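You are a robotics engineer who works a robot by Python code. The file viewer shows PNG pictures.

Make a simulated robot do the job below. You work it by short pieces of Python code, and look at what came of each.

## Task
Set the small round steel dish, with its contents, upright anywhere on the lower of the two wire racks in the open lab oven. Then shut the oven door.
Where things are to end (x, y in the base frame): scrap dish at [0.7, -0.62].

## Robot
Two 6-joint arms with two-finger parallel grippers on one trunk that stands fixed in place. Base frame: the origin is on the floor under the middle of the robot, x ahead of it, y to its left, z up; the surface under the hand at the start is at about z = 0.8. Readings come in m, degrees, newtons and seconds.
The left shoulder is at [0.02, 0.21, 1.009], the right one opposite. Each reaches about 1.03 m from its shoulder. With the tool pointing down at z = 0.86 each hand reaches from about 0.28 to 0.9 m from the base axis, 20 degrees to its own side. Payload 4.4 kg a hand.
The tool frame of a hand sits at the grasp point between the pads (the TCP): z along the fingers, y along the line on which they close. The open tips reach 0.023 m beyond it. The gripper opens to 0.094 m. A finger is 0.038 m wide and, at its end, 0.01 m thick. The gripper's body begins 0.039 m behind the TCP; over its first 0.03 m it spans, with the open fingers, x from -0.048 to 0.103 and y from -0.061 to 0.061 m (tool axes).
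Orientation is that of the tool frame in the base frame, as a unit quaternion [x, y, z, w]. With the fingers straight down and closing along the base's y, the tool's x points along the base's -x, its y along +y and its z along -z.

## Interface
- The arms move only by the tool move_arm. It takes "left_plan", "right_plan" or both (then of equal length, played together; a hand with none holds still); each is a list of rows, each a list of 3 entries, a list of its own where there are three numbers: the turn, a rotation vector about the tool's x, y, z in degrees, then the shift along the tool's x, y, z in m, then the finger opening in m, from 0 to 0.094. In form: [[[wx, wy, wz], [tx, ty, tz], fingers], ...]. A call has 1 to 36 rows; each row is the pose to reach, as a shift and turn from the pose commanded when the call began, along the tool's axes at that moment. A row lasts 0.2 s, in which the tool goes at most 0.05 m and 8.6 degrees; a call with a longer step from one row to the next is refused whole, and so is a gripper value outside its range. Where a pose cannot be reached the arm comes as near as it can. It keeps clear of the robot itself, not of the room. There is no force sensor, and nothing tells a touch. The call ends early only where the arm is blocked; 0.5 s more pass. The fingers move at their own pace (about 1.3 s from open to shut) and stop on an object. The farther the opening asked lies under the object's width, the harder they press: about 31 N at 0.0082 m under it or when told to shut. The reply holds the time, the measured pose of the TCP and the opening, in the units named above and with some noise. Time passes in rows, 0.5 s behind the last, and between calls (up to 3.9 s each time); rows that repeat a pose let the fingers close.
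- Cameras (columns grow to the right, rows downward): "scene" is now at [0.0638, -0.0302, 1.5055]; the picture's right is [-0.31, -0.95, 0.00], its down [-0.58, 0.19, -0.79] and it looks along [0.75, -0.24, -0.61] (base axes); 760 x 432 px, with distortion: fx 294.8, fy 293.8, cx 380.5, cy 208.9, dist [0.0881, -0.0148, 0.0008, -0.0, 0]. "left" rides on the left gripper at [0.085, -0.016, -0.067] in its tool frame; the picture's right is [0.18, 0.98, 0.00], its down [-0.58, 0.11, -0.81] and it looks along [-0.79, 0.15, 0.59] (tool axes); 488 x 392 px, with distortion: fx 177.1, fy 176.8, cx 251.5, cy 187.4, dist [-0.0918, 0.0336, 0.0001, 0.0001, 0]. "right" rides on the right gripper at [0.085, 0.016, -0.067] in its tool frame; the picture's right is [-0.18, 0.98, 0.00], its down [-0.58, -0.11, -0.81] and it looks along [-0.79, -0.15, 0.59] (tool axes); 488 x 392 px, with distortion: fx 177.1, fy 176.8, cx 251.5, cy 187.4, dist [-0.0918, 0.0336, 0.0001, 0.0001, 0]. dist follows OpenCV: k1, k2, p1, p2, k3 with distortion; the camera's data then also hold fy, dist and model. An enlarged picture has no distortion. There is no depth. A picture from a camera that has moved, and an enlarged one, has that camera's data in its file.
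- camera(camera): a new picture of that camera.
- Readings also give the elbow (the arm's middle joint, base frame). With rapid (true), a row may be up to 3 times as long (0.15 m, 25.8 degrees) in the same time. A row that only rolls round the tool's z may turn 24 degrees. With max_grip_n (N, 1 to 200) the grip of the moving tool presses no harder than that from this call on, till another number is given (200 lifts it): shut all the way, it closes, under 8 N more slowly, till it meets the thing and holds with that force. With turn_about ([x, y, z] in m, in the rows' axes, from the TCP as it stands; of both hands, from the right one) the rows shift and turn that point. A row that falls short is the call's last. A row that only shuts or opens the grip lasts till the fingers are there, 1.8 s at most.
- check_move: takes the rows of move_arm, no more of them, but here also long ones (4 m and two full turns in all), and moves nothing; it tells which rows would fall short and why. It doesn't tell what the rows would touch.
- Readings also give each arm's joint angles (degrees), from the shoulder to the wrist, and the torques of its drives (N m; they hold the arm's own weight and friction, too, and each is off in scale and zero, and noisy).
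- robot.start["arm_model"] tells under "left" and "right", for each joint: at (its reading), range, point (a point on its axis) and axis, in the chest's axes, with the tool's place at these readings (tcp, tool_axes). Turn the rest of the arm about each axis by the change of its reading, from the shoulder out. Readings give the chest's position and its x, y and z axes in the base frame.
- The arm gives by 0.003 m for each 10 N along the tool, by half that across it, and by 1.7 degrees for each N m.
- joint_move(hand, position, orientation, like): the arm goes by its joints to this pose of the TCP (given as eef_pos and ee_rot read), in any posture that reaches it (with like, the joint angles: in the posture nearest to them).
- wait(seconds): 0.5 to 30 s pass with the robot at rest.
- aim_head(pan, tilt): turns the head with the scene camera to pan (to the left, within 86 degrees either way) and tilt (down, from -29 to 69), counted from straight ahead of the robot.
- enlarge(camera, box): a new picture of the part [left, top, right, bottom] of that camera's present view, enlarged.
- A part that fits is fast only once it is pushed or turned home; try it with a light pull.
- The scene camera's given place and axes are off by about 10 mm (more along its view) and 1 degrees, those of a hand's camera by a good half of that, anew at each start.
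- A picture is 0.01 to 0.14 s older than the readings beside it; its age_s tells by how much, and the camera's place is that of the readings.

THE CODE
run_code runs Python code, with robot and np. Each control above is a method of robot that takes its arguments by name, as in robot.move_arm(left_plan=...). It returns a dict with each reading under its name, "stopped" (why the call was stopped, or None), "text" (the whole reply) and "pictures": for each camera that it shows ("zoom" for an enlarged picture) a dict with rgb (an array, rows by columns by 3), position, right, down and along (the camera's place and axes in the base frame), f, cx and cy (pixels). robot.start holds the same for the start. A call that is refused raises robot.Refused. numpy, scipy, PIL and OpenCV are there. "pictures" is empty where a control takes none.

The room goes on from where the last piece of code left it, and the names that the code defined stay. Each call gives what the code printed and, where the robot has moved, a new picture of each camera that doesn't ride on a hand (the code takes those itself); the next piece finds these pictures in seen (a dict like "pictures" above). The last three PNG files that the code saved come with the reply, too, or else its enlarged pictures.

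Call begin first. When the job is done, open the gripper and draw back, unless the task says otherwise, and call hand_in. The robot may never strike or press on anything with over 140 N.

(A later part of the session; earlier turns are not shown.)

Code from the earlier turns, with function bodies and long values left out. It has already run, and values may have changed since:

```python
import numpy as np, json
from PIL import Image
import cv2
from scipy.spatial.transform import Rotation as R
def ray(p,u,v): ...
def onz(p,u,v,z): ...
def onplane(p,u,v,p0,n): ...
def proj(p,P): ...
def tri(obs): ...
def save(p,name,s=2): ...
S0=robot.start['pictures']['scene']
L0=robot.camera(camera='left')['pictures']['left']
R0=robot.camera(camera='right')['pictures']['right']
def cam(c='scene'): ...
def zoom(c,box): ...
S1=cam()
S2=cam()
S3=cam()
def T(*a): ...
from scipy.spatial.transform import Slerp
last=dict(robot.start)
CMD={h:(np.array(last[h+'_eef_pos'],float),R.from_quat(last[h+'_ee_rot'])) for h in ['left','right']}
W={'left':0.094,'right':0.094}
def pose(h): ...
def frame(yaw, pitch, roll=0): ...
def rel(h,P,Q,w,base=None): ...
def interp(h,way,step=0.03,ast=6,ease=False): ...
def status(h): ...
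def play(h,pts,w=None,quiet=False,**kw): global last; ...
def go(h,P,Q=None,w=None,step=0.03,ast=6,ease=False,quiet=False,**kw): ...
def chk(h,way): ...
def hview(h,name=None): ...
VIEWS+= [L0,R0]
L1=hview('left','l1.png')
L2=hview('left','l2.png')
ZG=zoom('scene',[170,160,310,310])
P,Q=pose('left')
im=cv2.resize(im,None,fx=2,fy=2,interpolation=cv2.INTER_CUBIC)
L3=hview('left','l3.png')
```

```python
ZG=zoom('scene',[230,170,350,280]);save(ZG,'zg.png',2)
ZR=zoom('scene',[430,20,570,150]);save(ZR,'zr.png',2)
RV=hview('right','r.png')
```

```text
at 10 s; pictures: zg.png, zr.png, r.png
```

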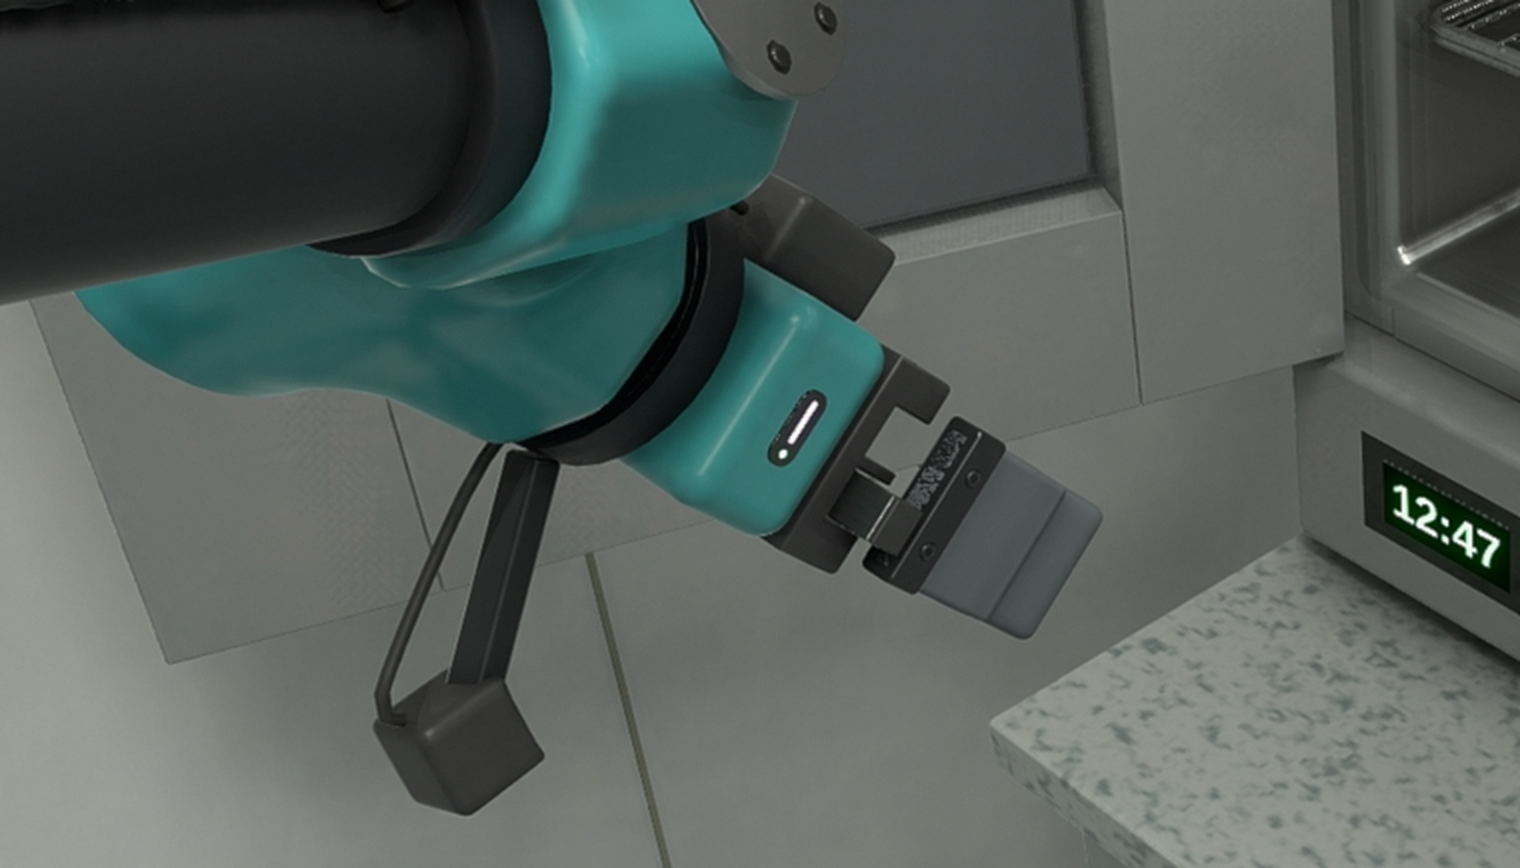

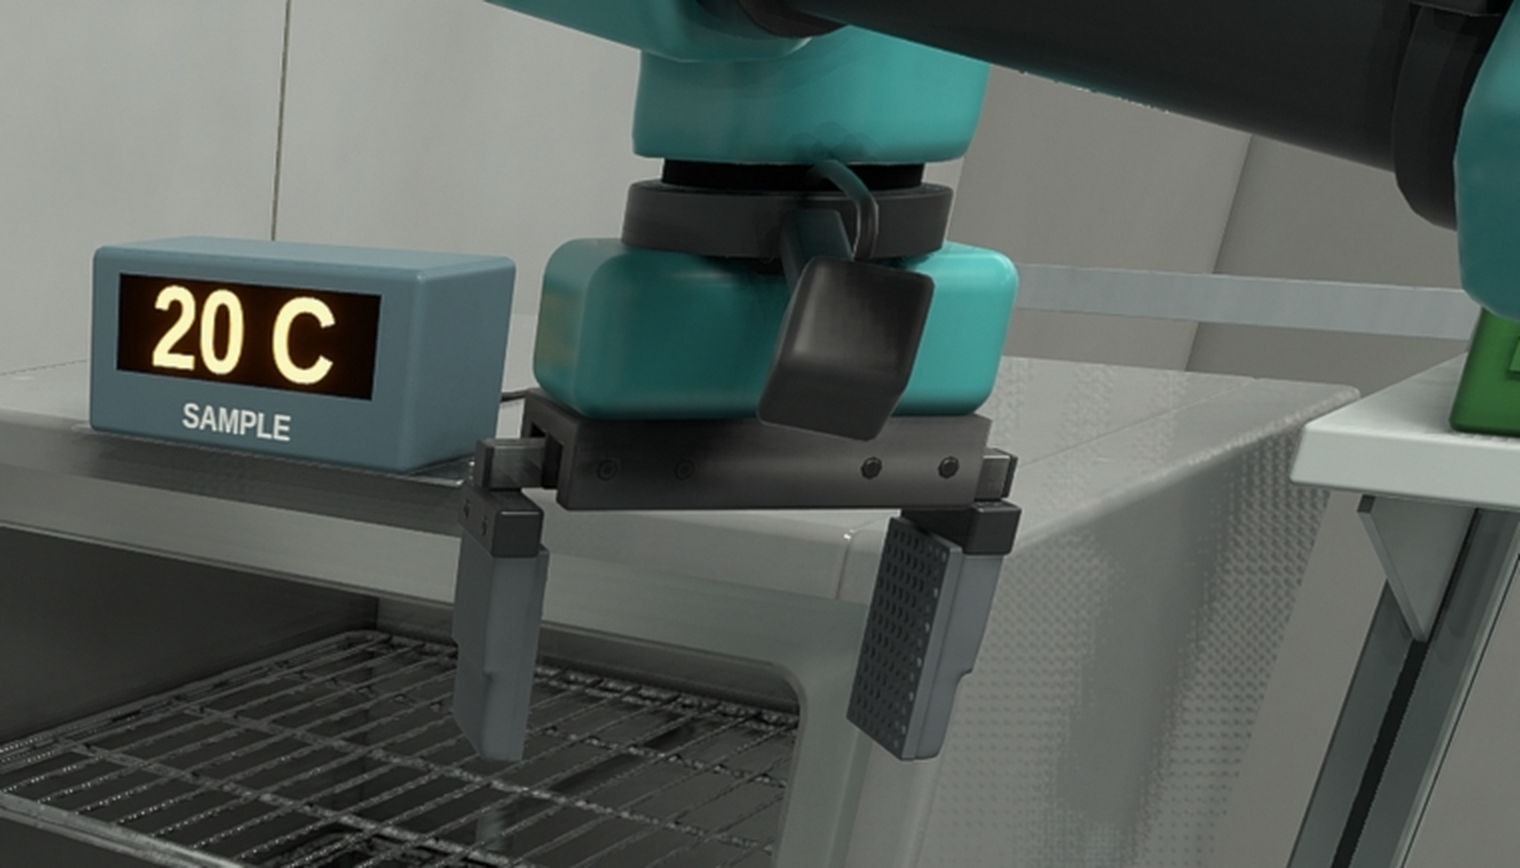

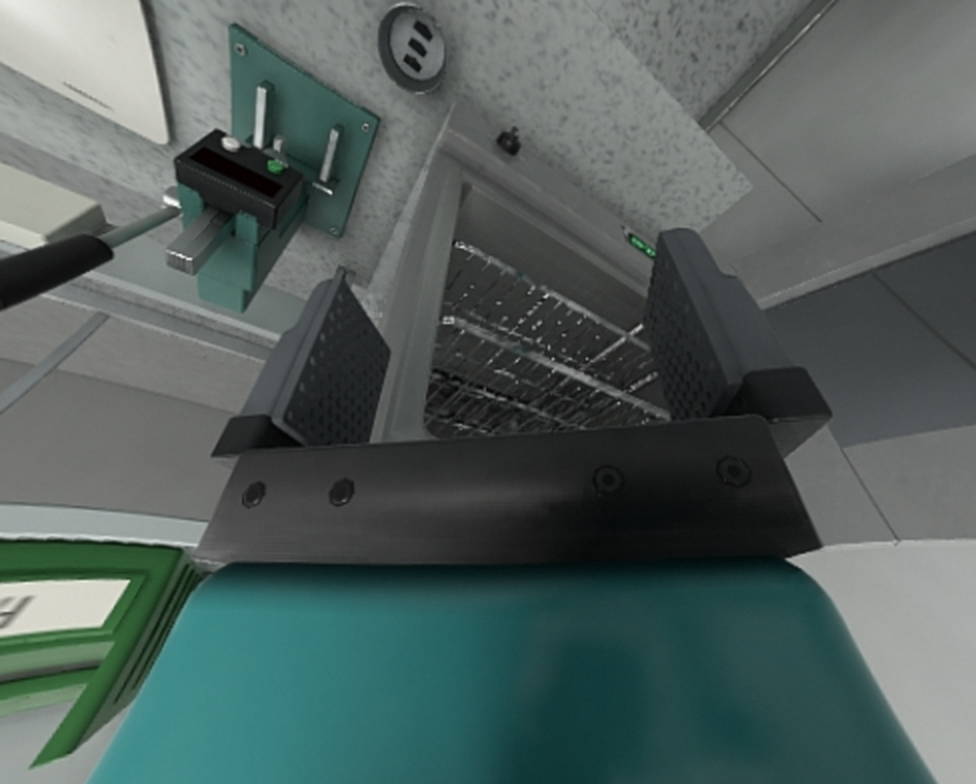

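```python
AM=robot.start['arm_model'];CH=np.array(robot.start['chest position'])
def fk(h,J,full=False):
    m=AM[h];Rm=np.eye(3);t=np.zeros(3);pts=[]
    for i in range(7):
        a=np.array(m['axis'][i]);p=np.array(m['point'][i])
        pts.append(Rm@p+t+CH)
        if np.linalg.norm(a)<.5: continue
        Ri=R.from_rotvec(a/np.linalg.norm(a)*np.radians(J[i]-m['at'][i])).as_matrix()
        t=Rm@(p-Ri@p)+t;Rm=Rm@Ri
    P=Rm@np.array(m['tcp'])+t+CH;Q=R.from_matrix(Rm@np.array(m['tool_axes']).T)
    return (P,Q,np.array(pts)) if full else (P,Q)
from scipy.optimize import least_squares
def ik(h,P,Q,J0):
    idx=[0,1,3,4,5,6];rg=np.array(AM[h]['range'])[idx]
    def f(x):
        J=np.zeros(7);J[idx]=x;p,q=fk(h,J)
        return np.r_[p-P,0.3*(q.inv()*Q).as_rotvec()]
    s=least_squares(f,np.clip(np.array(J0)[idx],rg[:,0]+.01,rg[:,1]-.01),bounds=(rg[:,0],rg[:,1]))
    J=np.zeros(7);J[idx]=s.x
    return J,np.linalg.norm(s.fun)
print(fk('left',last['left_joint angles'])[0],pose('left')[0])
go('left',[0.50,0.0,1.22],frame(-60,62,180));L4=hview('left')
for P,Q in [([0.33,-0.42,1.25],frame(-50,90,180)),([0.31,-0.45,1.05],frame(-65,95,180)),([0.40,-0.42,1.03],frame(-100,90,180))]:
    J,e=ik('right',np.array(P),Q,last['right_joint angles']);print(J,e,fk('right',J,True)[2][3])
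go('right',[0.33,-0.42,1.25],frame(-50,90,180));R1=hview('right','r1.png')
go('right',[0.31,-0.45,1.05],frame(-65,95,180));R2=hview('right','r2.png');L5=hview('left','l5.png')
```

```text
[ 0.5779 -0.1708  1.1582] [ 0.578  -0.1719  1.1562]
left t 12.4 pos [0.4991 0.0027 1.2191] err [-0.0009  0.0027 -0.0009] aerr 0.3 w 0.094 
  J [-38.1, 14.4, 0.0, 106.0, -6.8, 46.1, -20.3] 
  T [-5.57, -13.76, 0.08, -11.93, -0.92, -0.48, -0.06] elbow [0.1432, 0.2714, 1.4574] stopped None
[ -2.0348 -13.3372   0.     113.3444 -20.2824  81.3011  55.3591] 8.850389996613827e-11 [-0.0484 -0.3703  1.4449]
[ 17.8639  -4.7598   0.     133.0387 -20.0865  50.7019  60.1642] 2.3515526137855133e-12 [ 0.0215 -0.3703  1.4502]
[ 10.0442   4.7749   0.     129.3662 -28.0931  45.8039 109.7281] 7.654338946659193e-13 [ 0.0981 -0.3804  1.4392]
right t 14.0 pos [ 0.33   -0.4185  1.2502] err [0.     0.0015 0.0002] aerr 0.24 w 0.0939 
  J [-2.4, -13.4, 0.0, 113.5, -20.2, 81.6, 55.8] 
  T [-1.74, -6.17, 0.29, -10.56, -1.07, 0.0, 0.04] elbow [-0.0489, -0.3684, 1.4434] stopped None
right t 15.8 pos [ 0.3097 -0.4523  1.0522] err [-0.0003 -0.0023  0.0022] aerr 0.33 w 0.0939 
  J [17.8, -4.9, 0.0, 132.7, -19.7, 51.4, 59.7] 
  T [-3.73, -13.22, 0.34, -8.57, -0.83, -0.09, 0.08] elbow [0.0195, -0.3699, 1.4515] stopped None
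at 16 s; pictures: scene, r1.png, r2.png, l5.png
```

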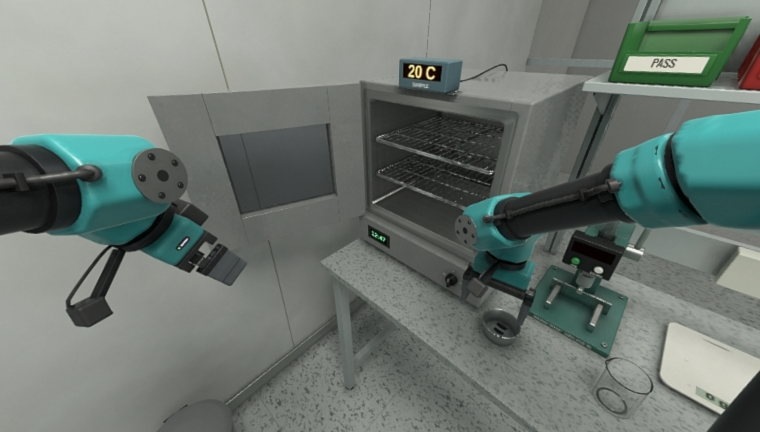

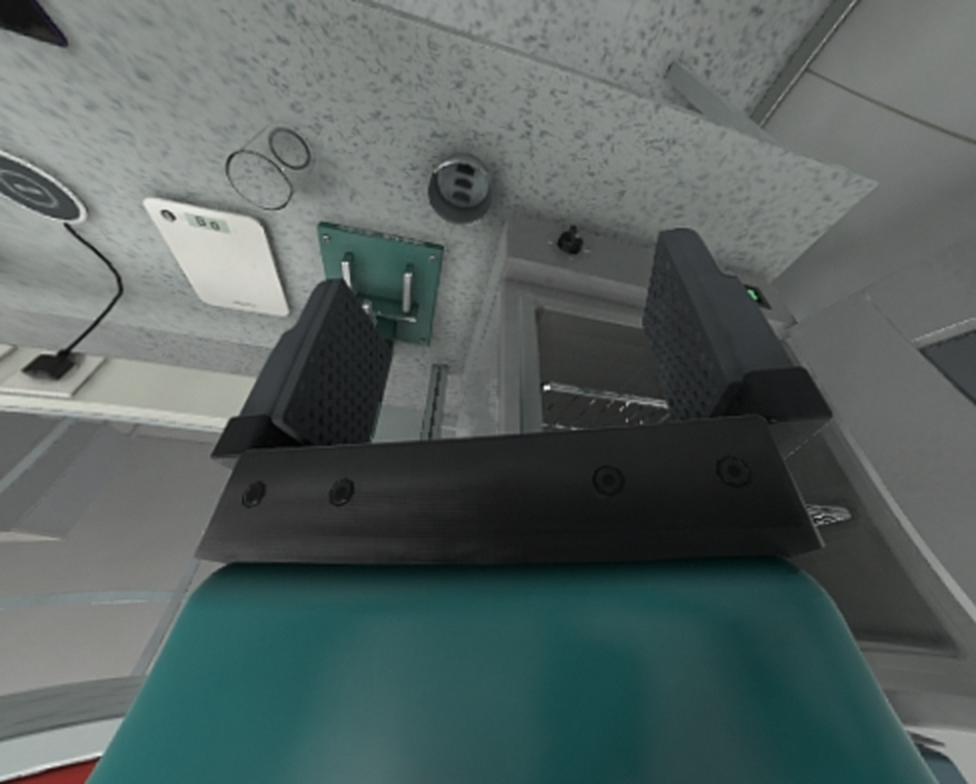

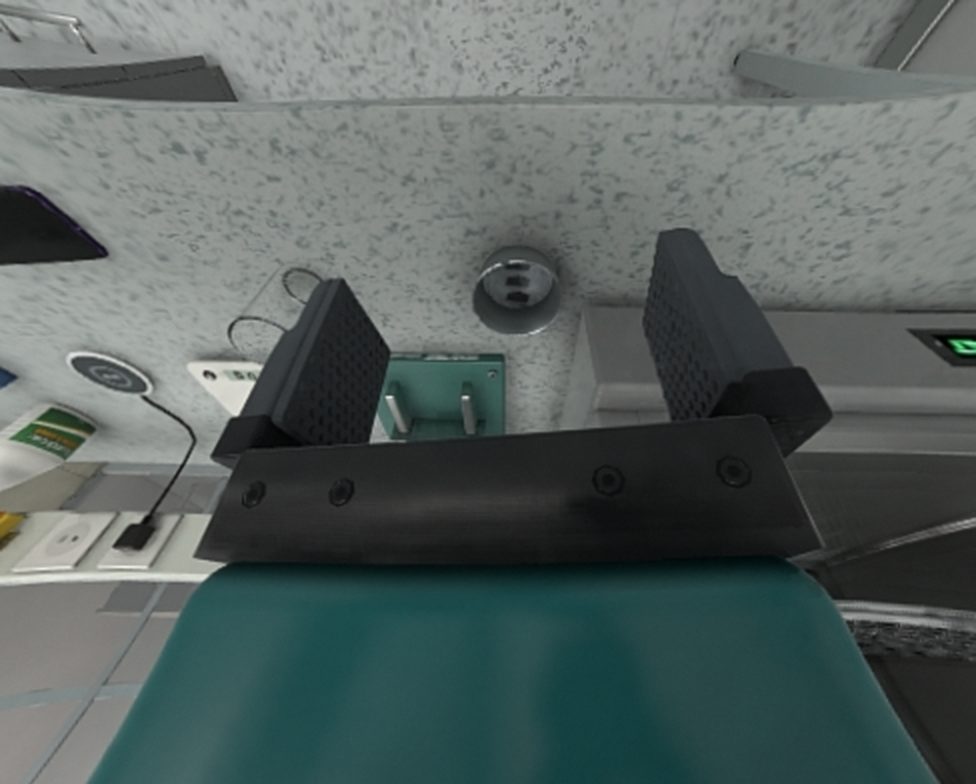

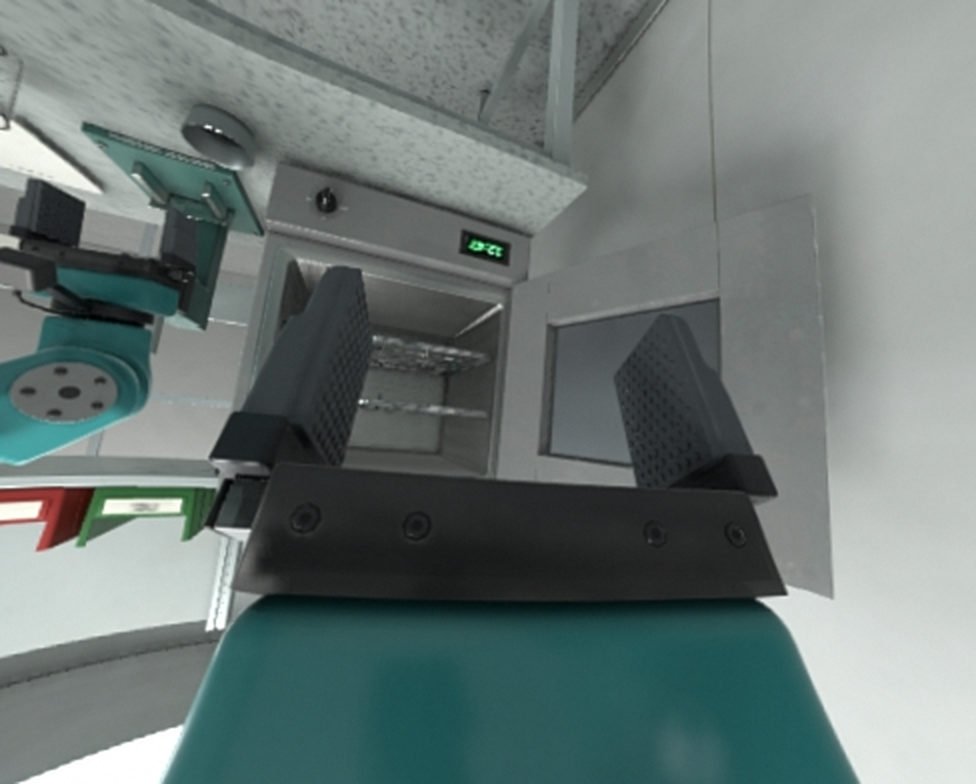

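```python
S4=cam();ZS4=zoom('scene',[350,70,560,300])
go('right',[0.40,-0.42,1.03],frame(-100,90,180));R3=hview('right','r3.png')
go('right',[0.33,-0.50,0.93],frame(-65,90,180));R4=hview('right','r4.png');ZR4=zoom('right',[170,30,350,190]);save(ZR4,'zr4.png',1.5)
go('right',[0.33,-0.45,1.00],frame(-30,85,180));R5=hview('right','r5.png')
```

```text
right t 17.4 pos [ 0.4004 -0.4185  1.0277] err [ 0.0004  0.0015 -0.0023] aerr 0.32 w 0.0939 
  J [9.8, 4.8, 0.0, 129.6, -28.3, 45.8, 110.4] 
  T [-4.58, -15.98, 0.38, -8.29, -0.91, -0.14, -0.03] elbow [0.0981, -0.3833, 1.4372] stopped None
right t 19.0 pos [ 0.3286 -0.4988  0.9302] err [-0.0014  0.0012  0.0002] aerr 0.37 w 0.0939 
  J [29.6, 8.9, 0.0, 137.9, -38.2, 28.6, 68.5] 
  T [-4.92, -19.85, -0.09, -5.61, -0.53, -0.11, 0.02] elbow [0.1185, -0.4164, 1.42] stopped None
right t 20.6 pos [ 0.3285 -0.4502  1.0015] err [-0.0015 -0.0002  0.0015] aerr 0.26 w 0.0939 
  J [18.6, -1.4, 0.0, 141.5, -37.8, 33.9, 41.1] 
  T [-3.15, -12.91, 0.28, -7.55, -0.71, -0.22, -0.01] elbow [0.05, -0.3792, 1.4458] stopped None
at 21 s; pictures: scene, r4.png, zr4.png, r5.png
```

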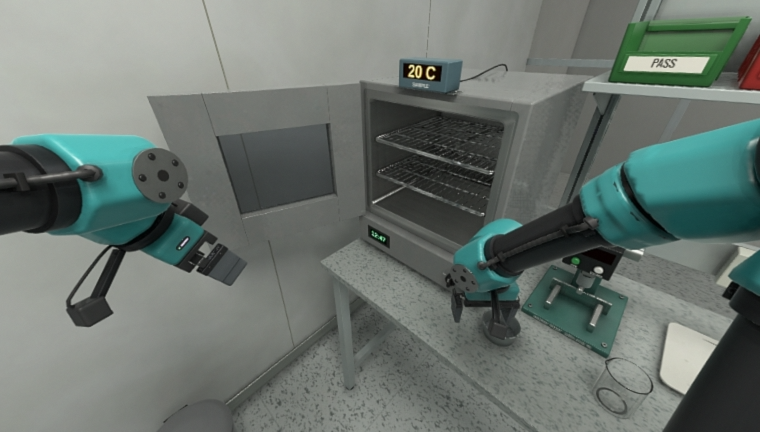

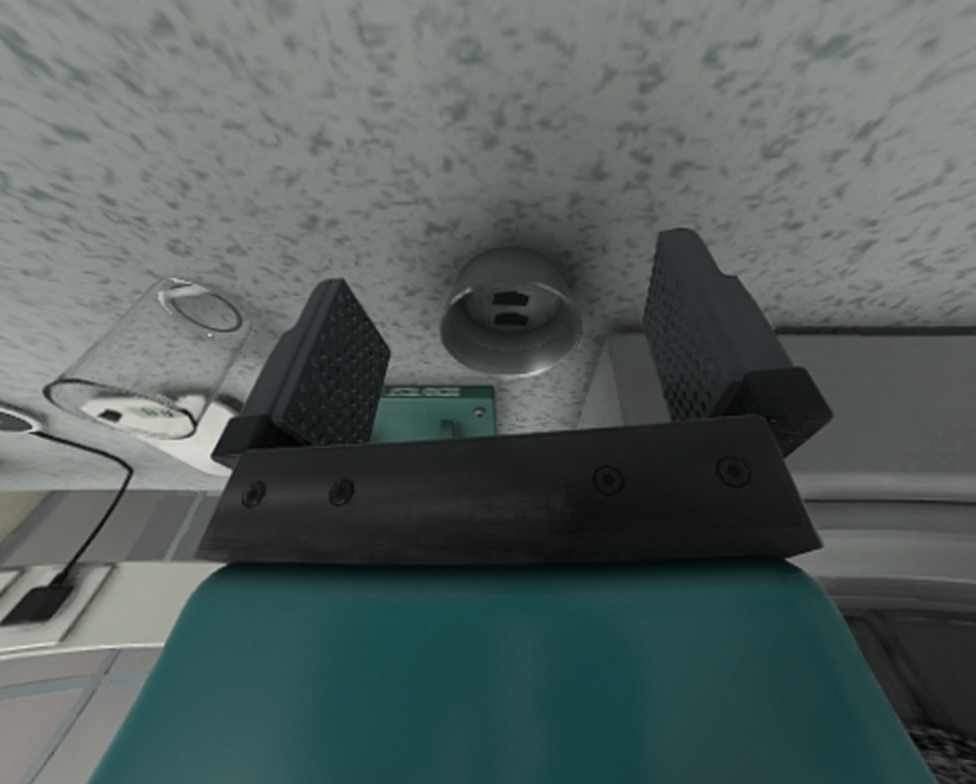

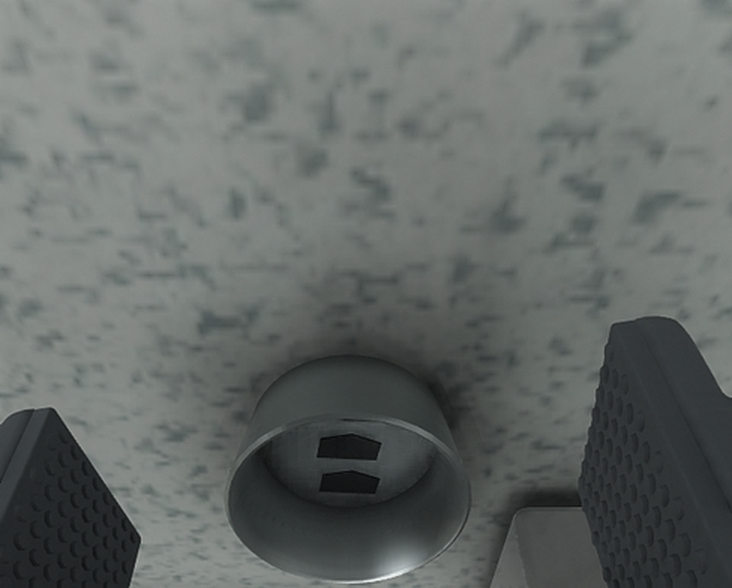

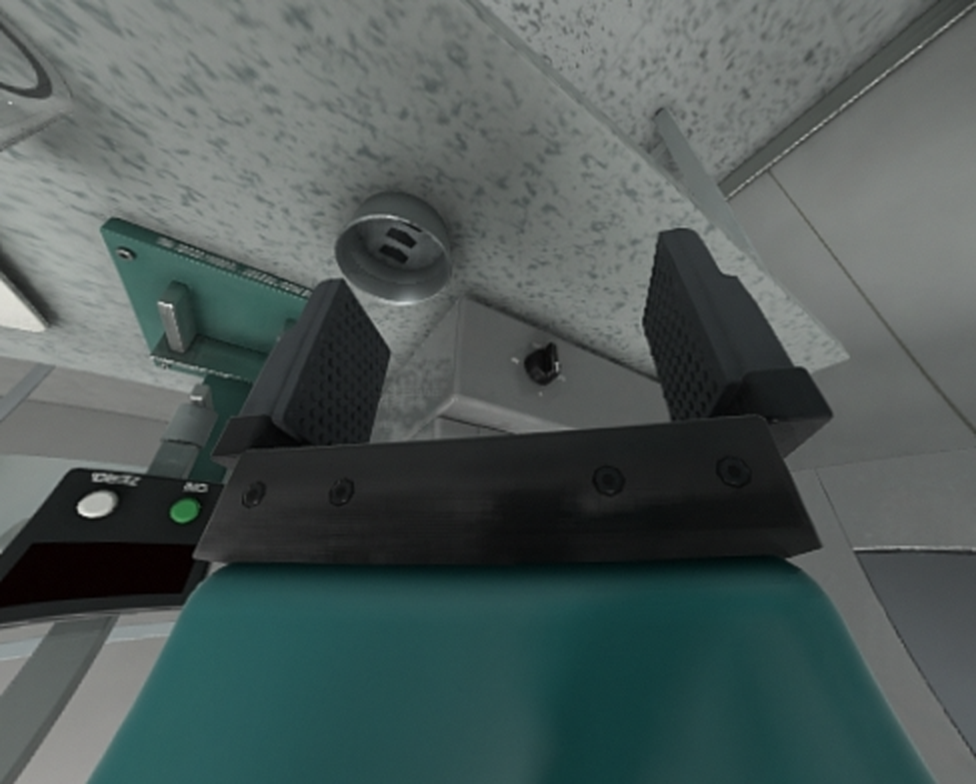

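```python
for P,Q in [([0.42,-0.38,1.15],frame(-55,70,180)),([0.52,-0.38,1.25],frame(-60,62,180)),([0.56,-0.36,1.17],frame(-70,60,180))]:
    J,e=ik('right',np.array(P),Q,last['right_joint angles']);print(J,e,fk('right',J,True)[2][3])
go('right',[0.42,-0.38,1.15],frame(-55,70,180));R6=hview('right','r6.png')
go('right',[0.52,-0.38,1.28],frame(-60,62,180));R7=hview('right','r7.png')
go('right',[0.58,-0.36,1.20],frame(-70,52,180));R8=hview('right','r8.png')
```

```text
[ -6.1545  -4.1456   0.     129.6067 -46.9156  55.6578  86.9351] 1.5499646854180435e-10 [ 0.0266 -0.369   1.4506]
[-10.9558   4.8253   0.     107.9927 -50.2051  68.8944  88.2023] 3.541343159987679e-13 [ 0.0983 -0.3531  1.4491]
[ -9.3143  13.4418   0.     110.9793 -55.9879  65.8303 106.6372] 1.427561915141447e-11 [ 0.1662 -0.3389  1.436 ]
right t 22.4 pos [ 0.4206 -0.3814  1.1506] err [ 0.0006 -0.0014  0.0006] aerr 0.38 w 0.0939 
  J [-6.0, -4.2, 0.0, 129.6, -46.9, 55.5, 87.1] 
  T [-4.07, -10.44, 0.24, -9.94, -1.1, -0.11, -0.05] elbow [0.0239, -0.3674, 1.4484] stopped None
right t 24.1 pos [ 0.5213 -0.3805  1.2809] err [ 0.0013 -0.0005  0.0009] aerr 0.31 w 0.0939 
  J [-12.4, 4.7, 0.0, 103.5, -48.7, 73.2, 85.6] 
  T [-5.62, -14.44, 0.08, -10.79, -1.52, -0.23, 0.04] elbow [0.1015, -0.3531, 1.4497] stopped None
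right t 25.4 pos [ 0.5794 -0.3587  1.2008] err [-0.0006  0.0013  0.0008] aerr 0.11 w 0.0939 
  J [-11.2, 14.8, 0.0, 108.1, -62.8, 70.6, 109.1] 
  T [-7.86, -19.6, 0.22, -10.33, -1.39, 0.1, 0.05] elbow [0.1747, -0.3342, 1.4305] stopped None
at 25 s; pictures: scene, r6.png, r7.png, r8.png
```

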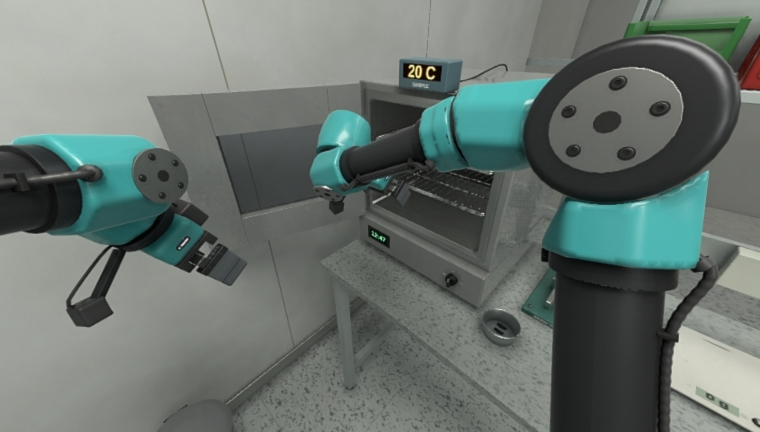

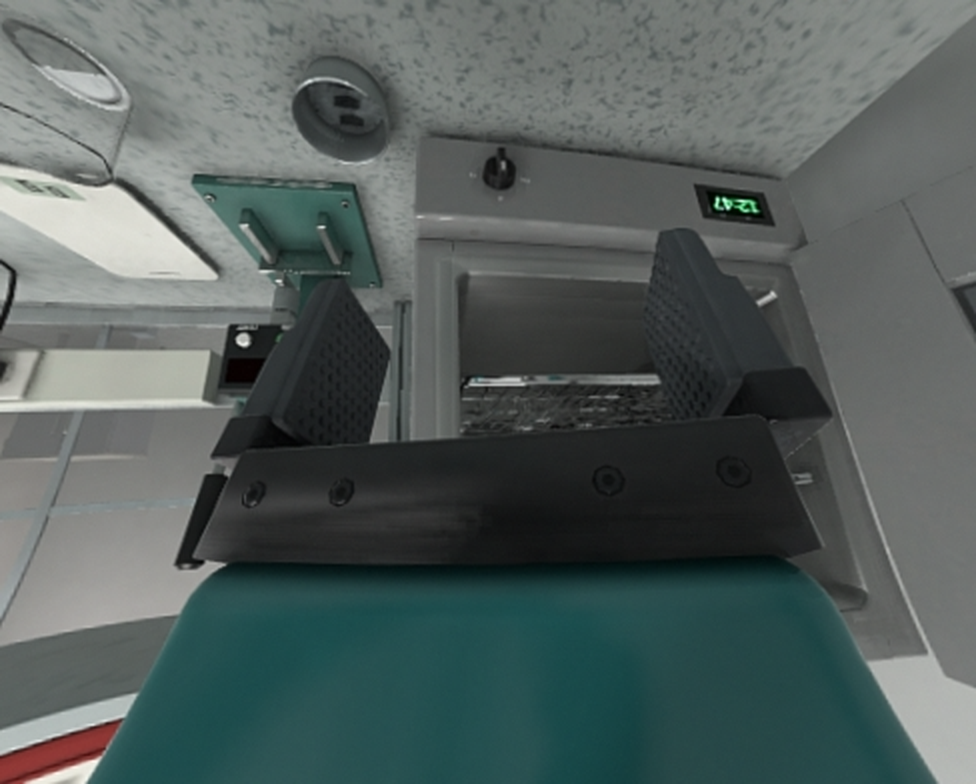

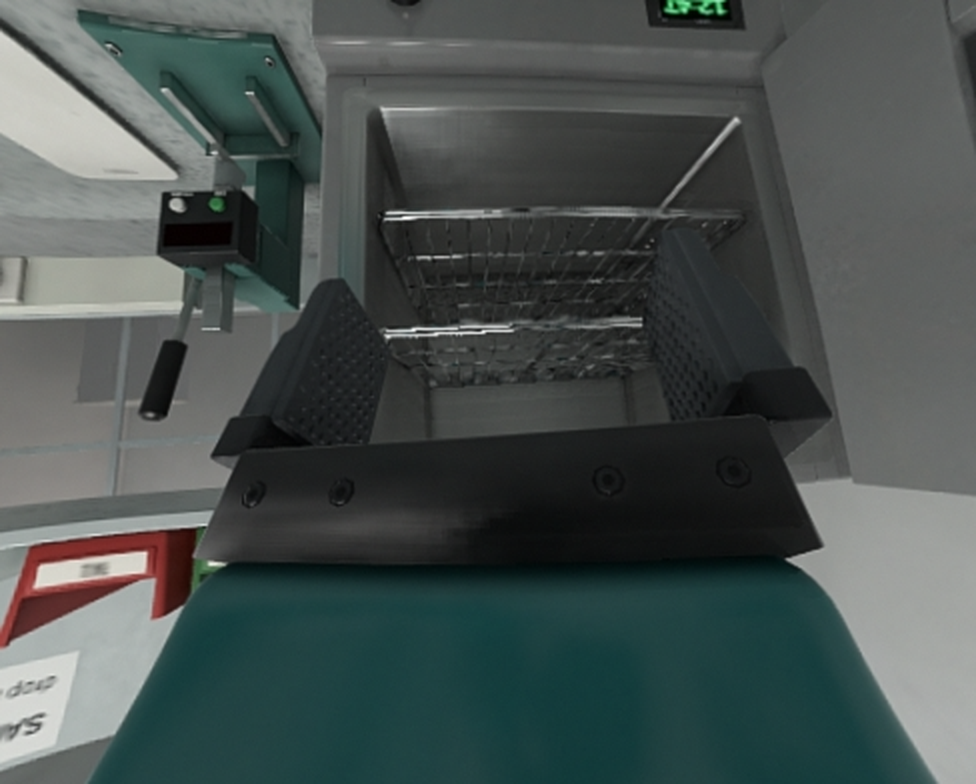

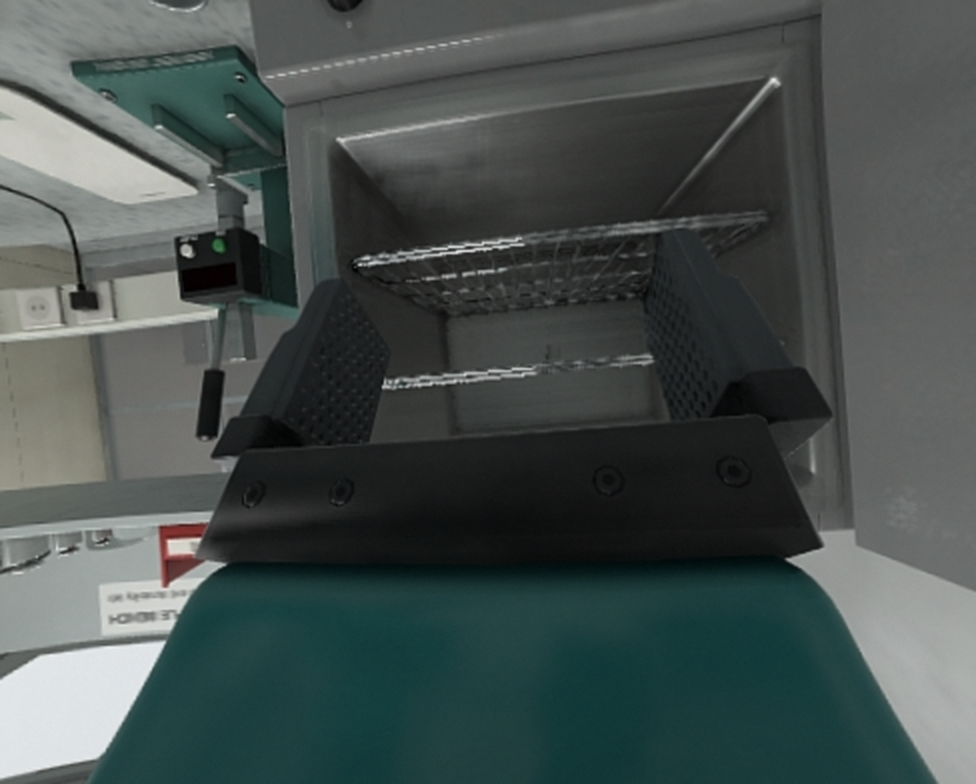

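```python
ZR8=zoom('right',[150,60,410,220]);ZR8['tcp']=pose('right')
V=dict(R0=R0,R1=R1,R2=R2,R3=R3,R4=R4,R5=R5,R6=R6,R7=R7,R8=R8,L0=L0,L1=L1,L2=L2,L3=L3,L5=L5,S0=S0,S1=S1,S2=S2,S3=S3,S4=S4)
def ortho(p,z,x0=0.0,x1=0.9,y0=-0.8,y1=-0.2,res=0.001):
    X,Y=np.meshgrid(np.arange(x0,x1,res),np.arange(y0,y1,res))
    P=np.stack([X.ravel(),Y.ravel(),np.full(X.size,z)],1)
    d=P-p['position'];zc=d@p['along'];x=d@p['right']/zc;y=d@p['down']/zc
    r2=x*x+y*y;k=p.get('dist');k=np.zeros(5) if k is None else k
    s=1+k[0]*r2+k[1]*r2*r2
    u=p['f']*(x*s+2*k[2]*x*y+k[3]*(r2+2*x*x))+p['cx'];v=p.get('fy',p['f'])*(y*s+k[2]*(r2+2*y*y)+2*k[3]*x*y)+p['cy']
    bad=(zc<0.02)|(r2>3.5);u[bad]=-10;v[bad]=-10
    return cv2.remap(p['rgb'],u.reshape(X.shape).astype('f4'),v.reshape(X.shape).astype('f4'),cv2.INTER_CUBIC)
O={k:ortho(V[k],0.8) for k in V}
Image.fromarray(np.vstack([np.hstack([O['R2'],O['R1']]),np.hstack([O['R5'],O['S4']])])).save('o.png')
```

```text
at 25 s; pictures: o.png
```

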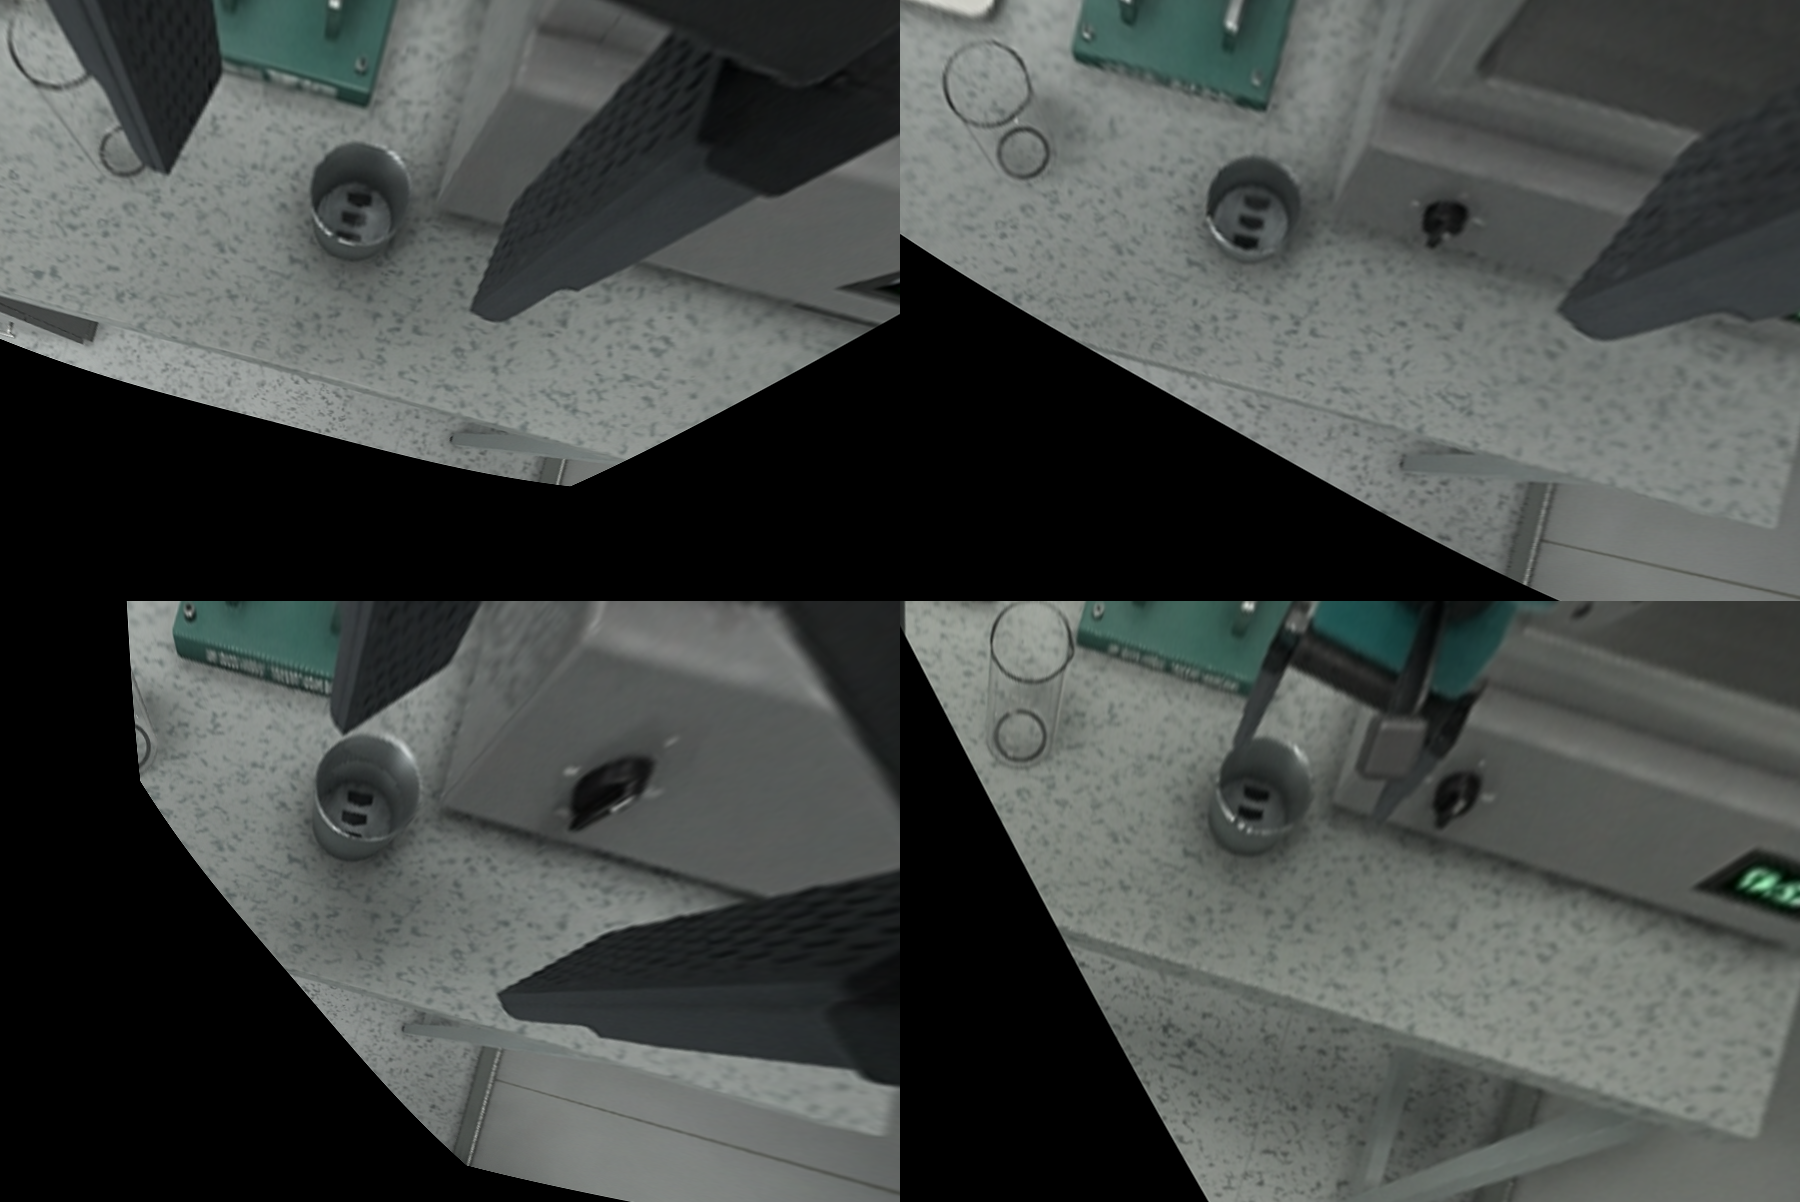

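```python
def hp(im):
    g=cv2.cvtColor(im,cv2.COLOR_RGB2GRAY).astype('f4')
    return cv2.GaussianBlur(g,(0,0),1.5)-cv2.GaussianBlur(g,(0,0),7)
H={k:hp(O[k]) for k in O}
G={k:cv2.cvtColor(O[k],cv2.COLOR_RGB2GRAY) for k in O}
def edge_y(x): return -0.8+ (325+ (x*1000-110)*0.262)/1000
tracks=[]
hw=20;sr=28
for cx_ in range(60,860,32):
  for cy_ in range(60,550,32):
    x,y=cx_/1000,-0.8+cy_/1000
    if y>edge_y(x)-0.028: continue
    if np.hypot(x-0.358,y+0.597)<0.09: continue
    if x>0.41 and y<edge_y(x)-0.165: continue
    if y<edge_y(x)-0.23: continue
    ref=None
    for k in ['R2','R1','S0']:
        g=G[k][cy_-hw:cy_+hw+1,cx_-hw:cx_+hw+1]
        if g.min()>75: ref=k;break
    if ref is None: continue
    t=H[ref][cy_-hw:cy_+hw+1,cx_-hw:cx_+hw+1]
    tr={ref:proj(V[ref],[x,y,0.8])[0]}
    for k in V:
        if k==ref: continue
        s=H[k][cy_-hw-sr:cy_+hw+sr+1,cx_-hw-sr:cx_+hw+sr+1]
        if s.shape!=(2*(hw+sr)+1,)*2: continue
        m=cv2.matchTemplate(s,t,cv2.TM_CCOEFF_NORMED)
        j,i=np.unravel_index(m.argmax(),m.shape)
        if m[j,i]<0.68 or min(i,j)<1 or max(i,j)>=2*sr: continue
        di=.5*(m[j,i-1]-m[j,i+1])/(m[j,i-1]-2*m[j,i]+m[j,i+1]);dj=.5*(m[j-1,i]-m[j+1,i])/(m[j-1,i]-2*m[j,i]+m[j+1,i])
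        tr[k]=proj(V[k],[x+(i+di-sr)/1000,y+(j+dj-sr)/1000,0.8])[0]
    if len(tr)>=3: tracks.append((np.array([x,y,0.8]),tr))
from collections import Counter
print(len(tracks),Counter(k for _,t in tracks for k in t))
man={
'tcorner':dict(S0=(753,450),L0=(500,316),R0=(751,186),S1=(245,572),S2=(563,564),S3=(1091,659),L1=(591,100),L3=(781,11),L5=(587,184),R1=(878,183),R5=(849,356)),
'screw1':dict(S0=(1196,603),R0=(366,128),S2=(979,607),L0=(187,201),R2=(492,375),R4=(479,412),R6=(345,203),R7=(269,62),R8=(240,78),R1=(437,259),L3=(230,97)),
'screw2':dict(S0=(1372,717),R0=(240,50),S2=(1110,666),L0=(28,100),R5=(125,253),R6=(209,199),R7=(113,49),R8=(109,97),R1=(326,239)),
'green':dict(S0=(1339,524),S1=(761,361),S2=(1048,514),R0=(275,166),R5=(184,511),R7=(216,204),R8=(219,245),L3=(181,228),L0=(53,242)),
'white':dict(S0=(1399,552),S1=(793,363),S2=(1088,527),R0=(231,144),R5=(96,505),R7=(177,205),R8=(187,250),L3=(145,222),R6=(243,340)),
'ovtl':dict(S0=(882,76),S1=(100,48),S2=(621,190),S3=(1421,276),L1=(470,416),L2=(481,427)),
'doorbf':dict(S0=(567,407),S2=(309,574),S3=(896,540),L1=(812,134),L5=(811,195)),
'doortf':dict(S0=(486,98),S3=(923,268),L1=(786,474),L2=(845,584),L5=(833,598)),
}
for n,d in man.items():
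    X,e=T(*[(V[k],*uv) for k,uv in d.items()]);print(n,X,e)
```

```text
103 Counter({'S0': 96, 'R1': 93, 'S4': 92, 'S2': 92, 'L0': 89, 'S1': 87, 'L5': 83, 'R2': 77, 'R0': 65, 'R6': 62, 'R3': 49, 'R5': 46, 'L3': 41, 'R4': 38, 'L1': 37, 'S3': 31, 'L2': 26, 'R7': 15, 'R8': 6})
tcorner [ 0.8641 -0.2699  0.8027] [0.0106, 0.0083, 0.0018, 0.0149, 0.0134, 0.009, 0.0078, 0.0071, 0.0036, 0.0052, 0.0028]
screw1 [ 0.3587 -0.7103  0.8214] [0.0086, 0.005, 0.0065, 0.0034, 0.0028, 0.0015, 0.0056, 0.0062, 0.0076, 0.007, 0.0069]
screw2 [ 0.1942 -0.7603  0.818 ] [0.0116, 0.0079, 0.0061, 0.0083, 0.0007, 0.0047, 0.0087, 0.0074, 0.0057]
green [ 0.3078 -0.731   1.0186] [0.0064, 0.0052, 0.0041, 0.0065, 0.0024, 0.0068, 0.0081, 0.0036, 0.0075]
white [ 0.2639 -0.7436  1.017 ] [0.0091, 0.003, 0.0061, 0.0053, 0.0023, 0.0065, 0.0075, 0.0044, 0.0051]
ovtl [ 0.8803 -0.4611  1.376 ] [0.0022, 0.0056, 0.0018, 0.0086, 0.0068, 0.0073]
doorbf [0.8459 0.0265 0.9764] [0.0065, 0.0088, 0.0063, 0.0101, 0.0111]
doortf [0.9012 0.027  1.3736] [0.005, 0.0013, 0.0037, 0.0029, 0.0012]
at 25 s; pictures: none, as the robot has not moved
```

```python
from scipy.sparse import lil_matrix
keys=list(V);grp={'R':0,'L':1,'S':2}
def corr(p,m,e=None):
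    A=np.stack([p['right'],p['down'],p['along']],1)
    U,_,Vt=np.linalg.svd(A);A=U@Vt
    pos=p['position']+A@m[:3];A=A@R.from_rotvec(m[3:]).as_matrix()
    if e is not None: pos=pos+e[:3];A=R.from_rotvec(e[3:]).as_matrix()@A
    q=dict(p);q.update(position=pos,right=A[:,0],down=A[:,1],along=A[:,2]);return q
pts0=[t[0] for t in tracks]+[T(*[(V[k],*uv) for k,uv in d.items()])[0] for d in man.values()]
obs={k:([],[],[]) for k in keys}
for i,(X,t) in enumerate(tracks):
    for k,uv in t.items(): obs[k][0].append(i);obs[k][1].append(uv);obs[k][2].append(0.35)
for j,d in enumerate(man.values()):
    for k,uv in d.items(): obs[k][0].append(len(tracks)+j);obs[k][1].append(np.array(uv)/2-.25);obs[k][2].append(0.6)
nt=len(tracks);nv=len(keys);NP=len(pts0)
def unpack(x):
    M=x[:18].reshape(3,6);E=x[18:18+6*nv].reshape(nv,6);zt=x[18+6*nv];P=x[19+6*nv:].reshape(-1,3);return M,E,zt,P
def res(x):
    M,E,zt,P=unpack(x);out=[]
    for i,k in enumerate(keys):
        q=corr(V[k],M[grp[k[0]]],E[i]);ii,uv,s=obs[k]
        r=((proj(q,P[ii])-np.array(uv))/np.array(s)[:,None])
        n=np.linalg.norm(r,axis=1,keepdims=True)+1e-9
        out.append((r*np.sqrt(4*np.log1p(n*n/4))/n).ravel())
    out.append((P[:nt,2]-zt)/0.0002)
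    out.append((M/np.array([[.005]*3+[.01]*3]*2+[[.01]*3+[.02]*3])).ravel())
    out.append((E/np.array([.0005]*3+[.0015]*3)).ravel())
    return np.concatenate(out)
x0=np.r_[np.zeros(18+6*nv),0.8,np.array(pts0).ravel()]
import time;t0=time.time()
s=least_squares(res,x0,x_scale=0.001,max_nfev=30)
M,E,zt,PP=unpack(s.x);print(time.time()-t0,s.cost,len(s.fun));print(M[:,:3],np.degrees(M[:,3:]),zt)
print(np.abs(E[:,:3]).max(),np.degrees(np.abs(E[:,3:]).max()))
for n,X in zip(man,PP[nt:]):print(n,X)
cov=np.linalg.inv(s.jac.T@s.jac);print(np.sqrt(np.diag(cov))[:18],np.sqrt(cov[18+6*nv,18+6*nv]))
```

```text
77.93849420547485 2063.913938139367 2615
[[ 0.0007  0.0026  0.0038]
 [-0.0026 -0.0058 -0.0019]
 [-0.0061  0.0041  0.0089]] [[-0.3968  0.0261 -0.6159]
 [-0.3774  0.214  -0.019 ]
 [ 0.7738  0.5895  0.7476]] 0.8024280740503508
0.0011122000542350095 0.36967783270930116
tcorner [ 0.872  -0.276   0.7995]
screw1 [ 0.3607 -0.7153  0.8248]
screw2 [ 0.1982 -0.7609  0.825 ]
green [ 0.3095 -0.7338  1.0208]
white [ 0.2662 -0.7462  1.0209]
ovtl [ 0.8974 -0.477   1.3779]
doorbf [0.9195 0.0233 0.9322]
doortf [0.9131 0.0265 1.375 ]
[0.0006 0.0009 0.0008 0.0013 0.0014 0.0011 0.0011 0.0014 0.001  0.0018
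 0.0018 0.0013 0.0009 0.0015 0.001  0.0015 0.0014 0.0013] 0.0012156376395281575
at 25 s; pictures: none, as the robot has not moved
```

```python
print(s.status, s.nfev)
C={k:corr(V[k],M[grp[k[0]]],E[i]) for i,k in enumerate(keys)}
for k in keys:
    ii,uv,sg=obs[k];e=np.linalg.norm(proj(C[k],PP[ii])-np.array(uv),axis=1);print(k,len(e),np.round(np.median(e),2),np.round(np.percentile(e,90),2),np.round(e[np.array(ii)>=nt],1))
def cc(p,h): return corr(p,M[{'right':0,'left':1,'scene':2}[h]])
save(ZS4,'zs4.png',2);save(ZR8,'zr8.png',2);print(ZS4['rgb'].shape,ZR8['rgb'].shape)
```

```text
2 21
R0 70 0.1 11.03 [0.5 0.4 0.1 0.2 0.4]
R1 96 0.06 0.15 [0.6 2.5 0. ]
R2 78 0.08 0.23 [0.7]
R3 49 0.1 0.31 []
R4 39 0.1 0.59 [0.2]
R5 50 0.17 157.35 [1.5 0.3 0.6 0.5]
R6 65 0.1 63.53 [0.4 0.8 0.3]
R7 19 22.04 33.48 [0.1 0.5 0.1 0.4]
R8 10 10.49 73.46 [0.  0.8 0.4 0.4]
L0 93 0.1 0.29 [0.3 2.  0.3 0.5]
L1 41 0.06 9.07 [0.7 2.1 1.2 0.1]
L2 28 1.64 18.27 [2.3 1. ]
L3 45 0.16 27.59 [0.3 0.7 0.2 0.3]
L5 86 0.09 5.93 [1.2 1.7 0.6]
S0 104 0.07 0.48 [1.  0.1 0.  0.6 0.6 0.1 0.1 2.4]
S1 91 0.06 0.14 [1.  0.3 0.3 0.5]
S2 99 0.06 0.14 [0.6 0.4 0.1 0.2 0.4 0.3 0.6]
S3 35 0.11 10.87 [0.6 1.7 1.  1.5]
S4 92 0.07 0.11 []
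(434, 760, 3) (392, 488, 3)
at 25 s; pictures: zs4.png, zr8.png
```

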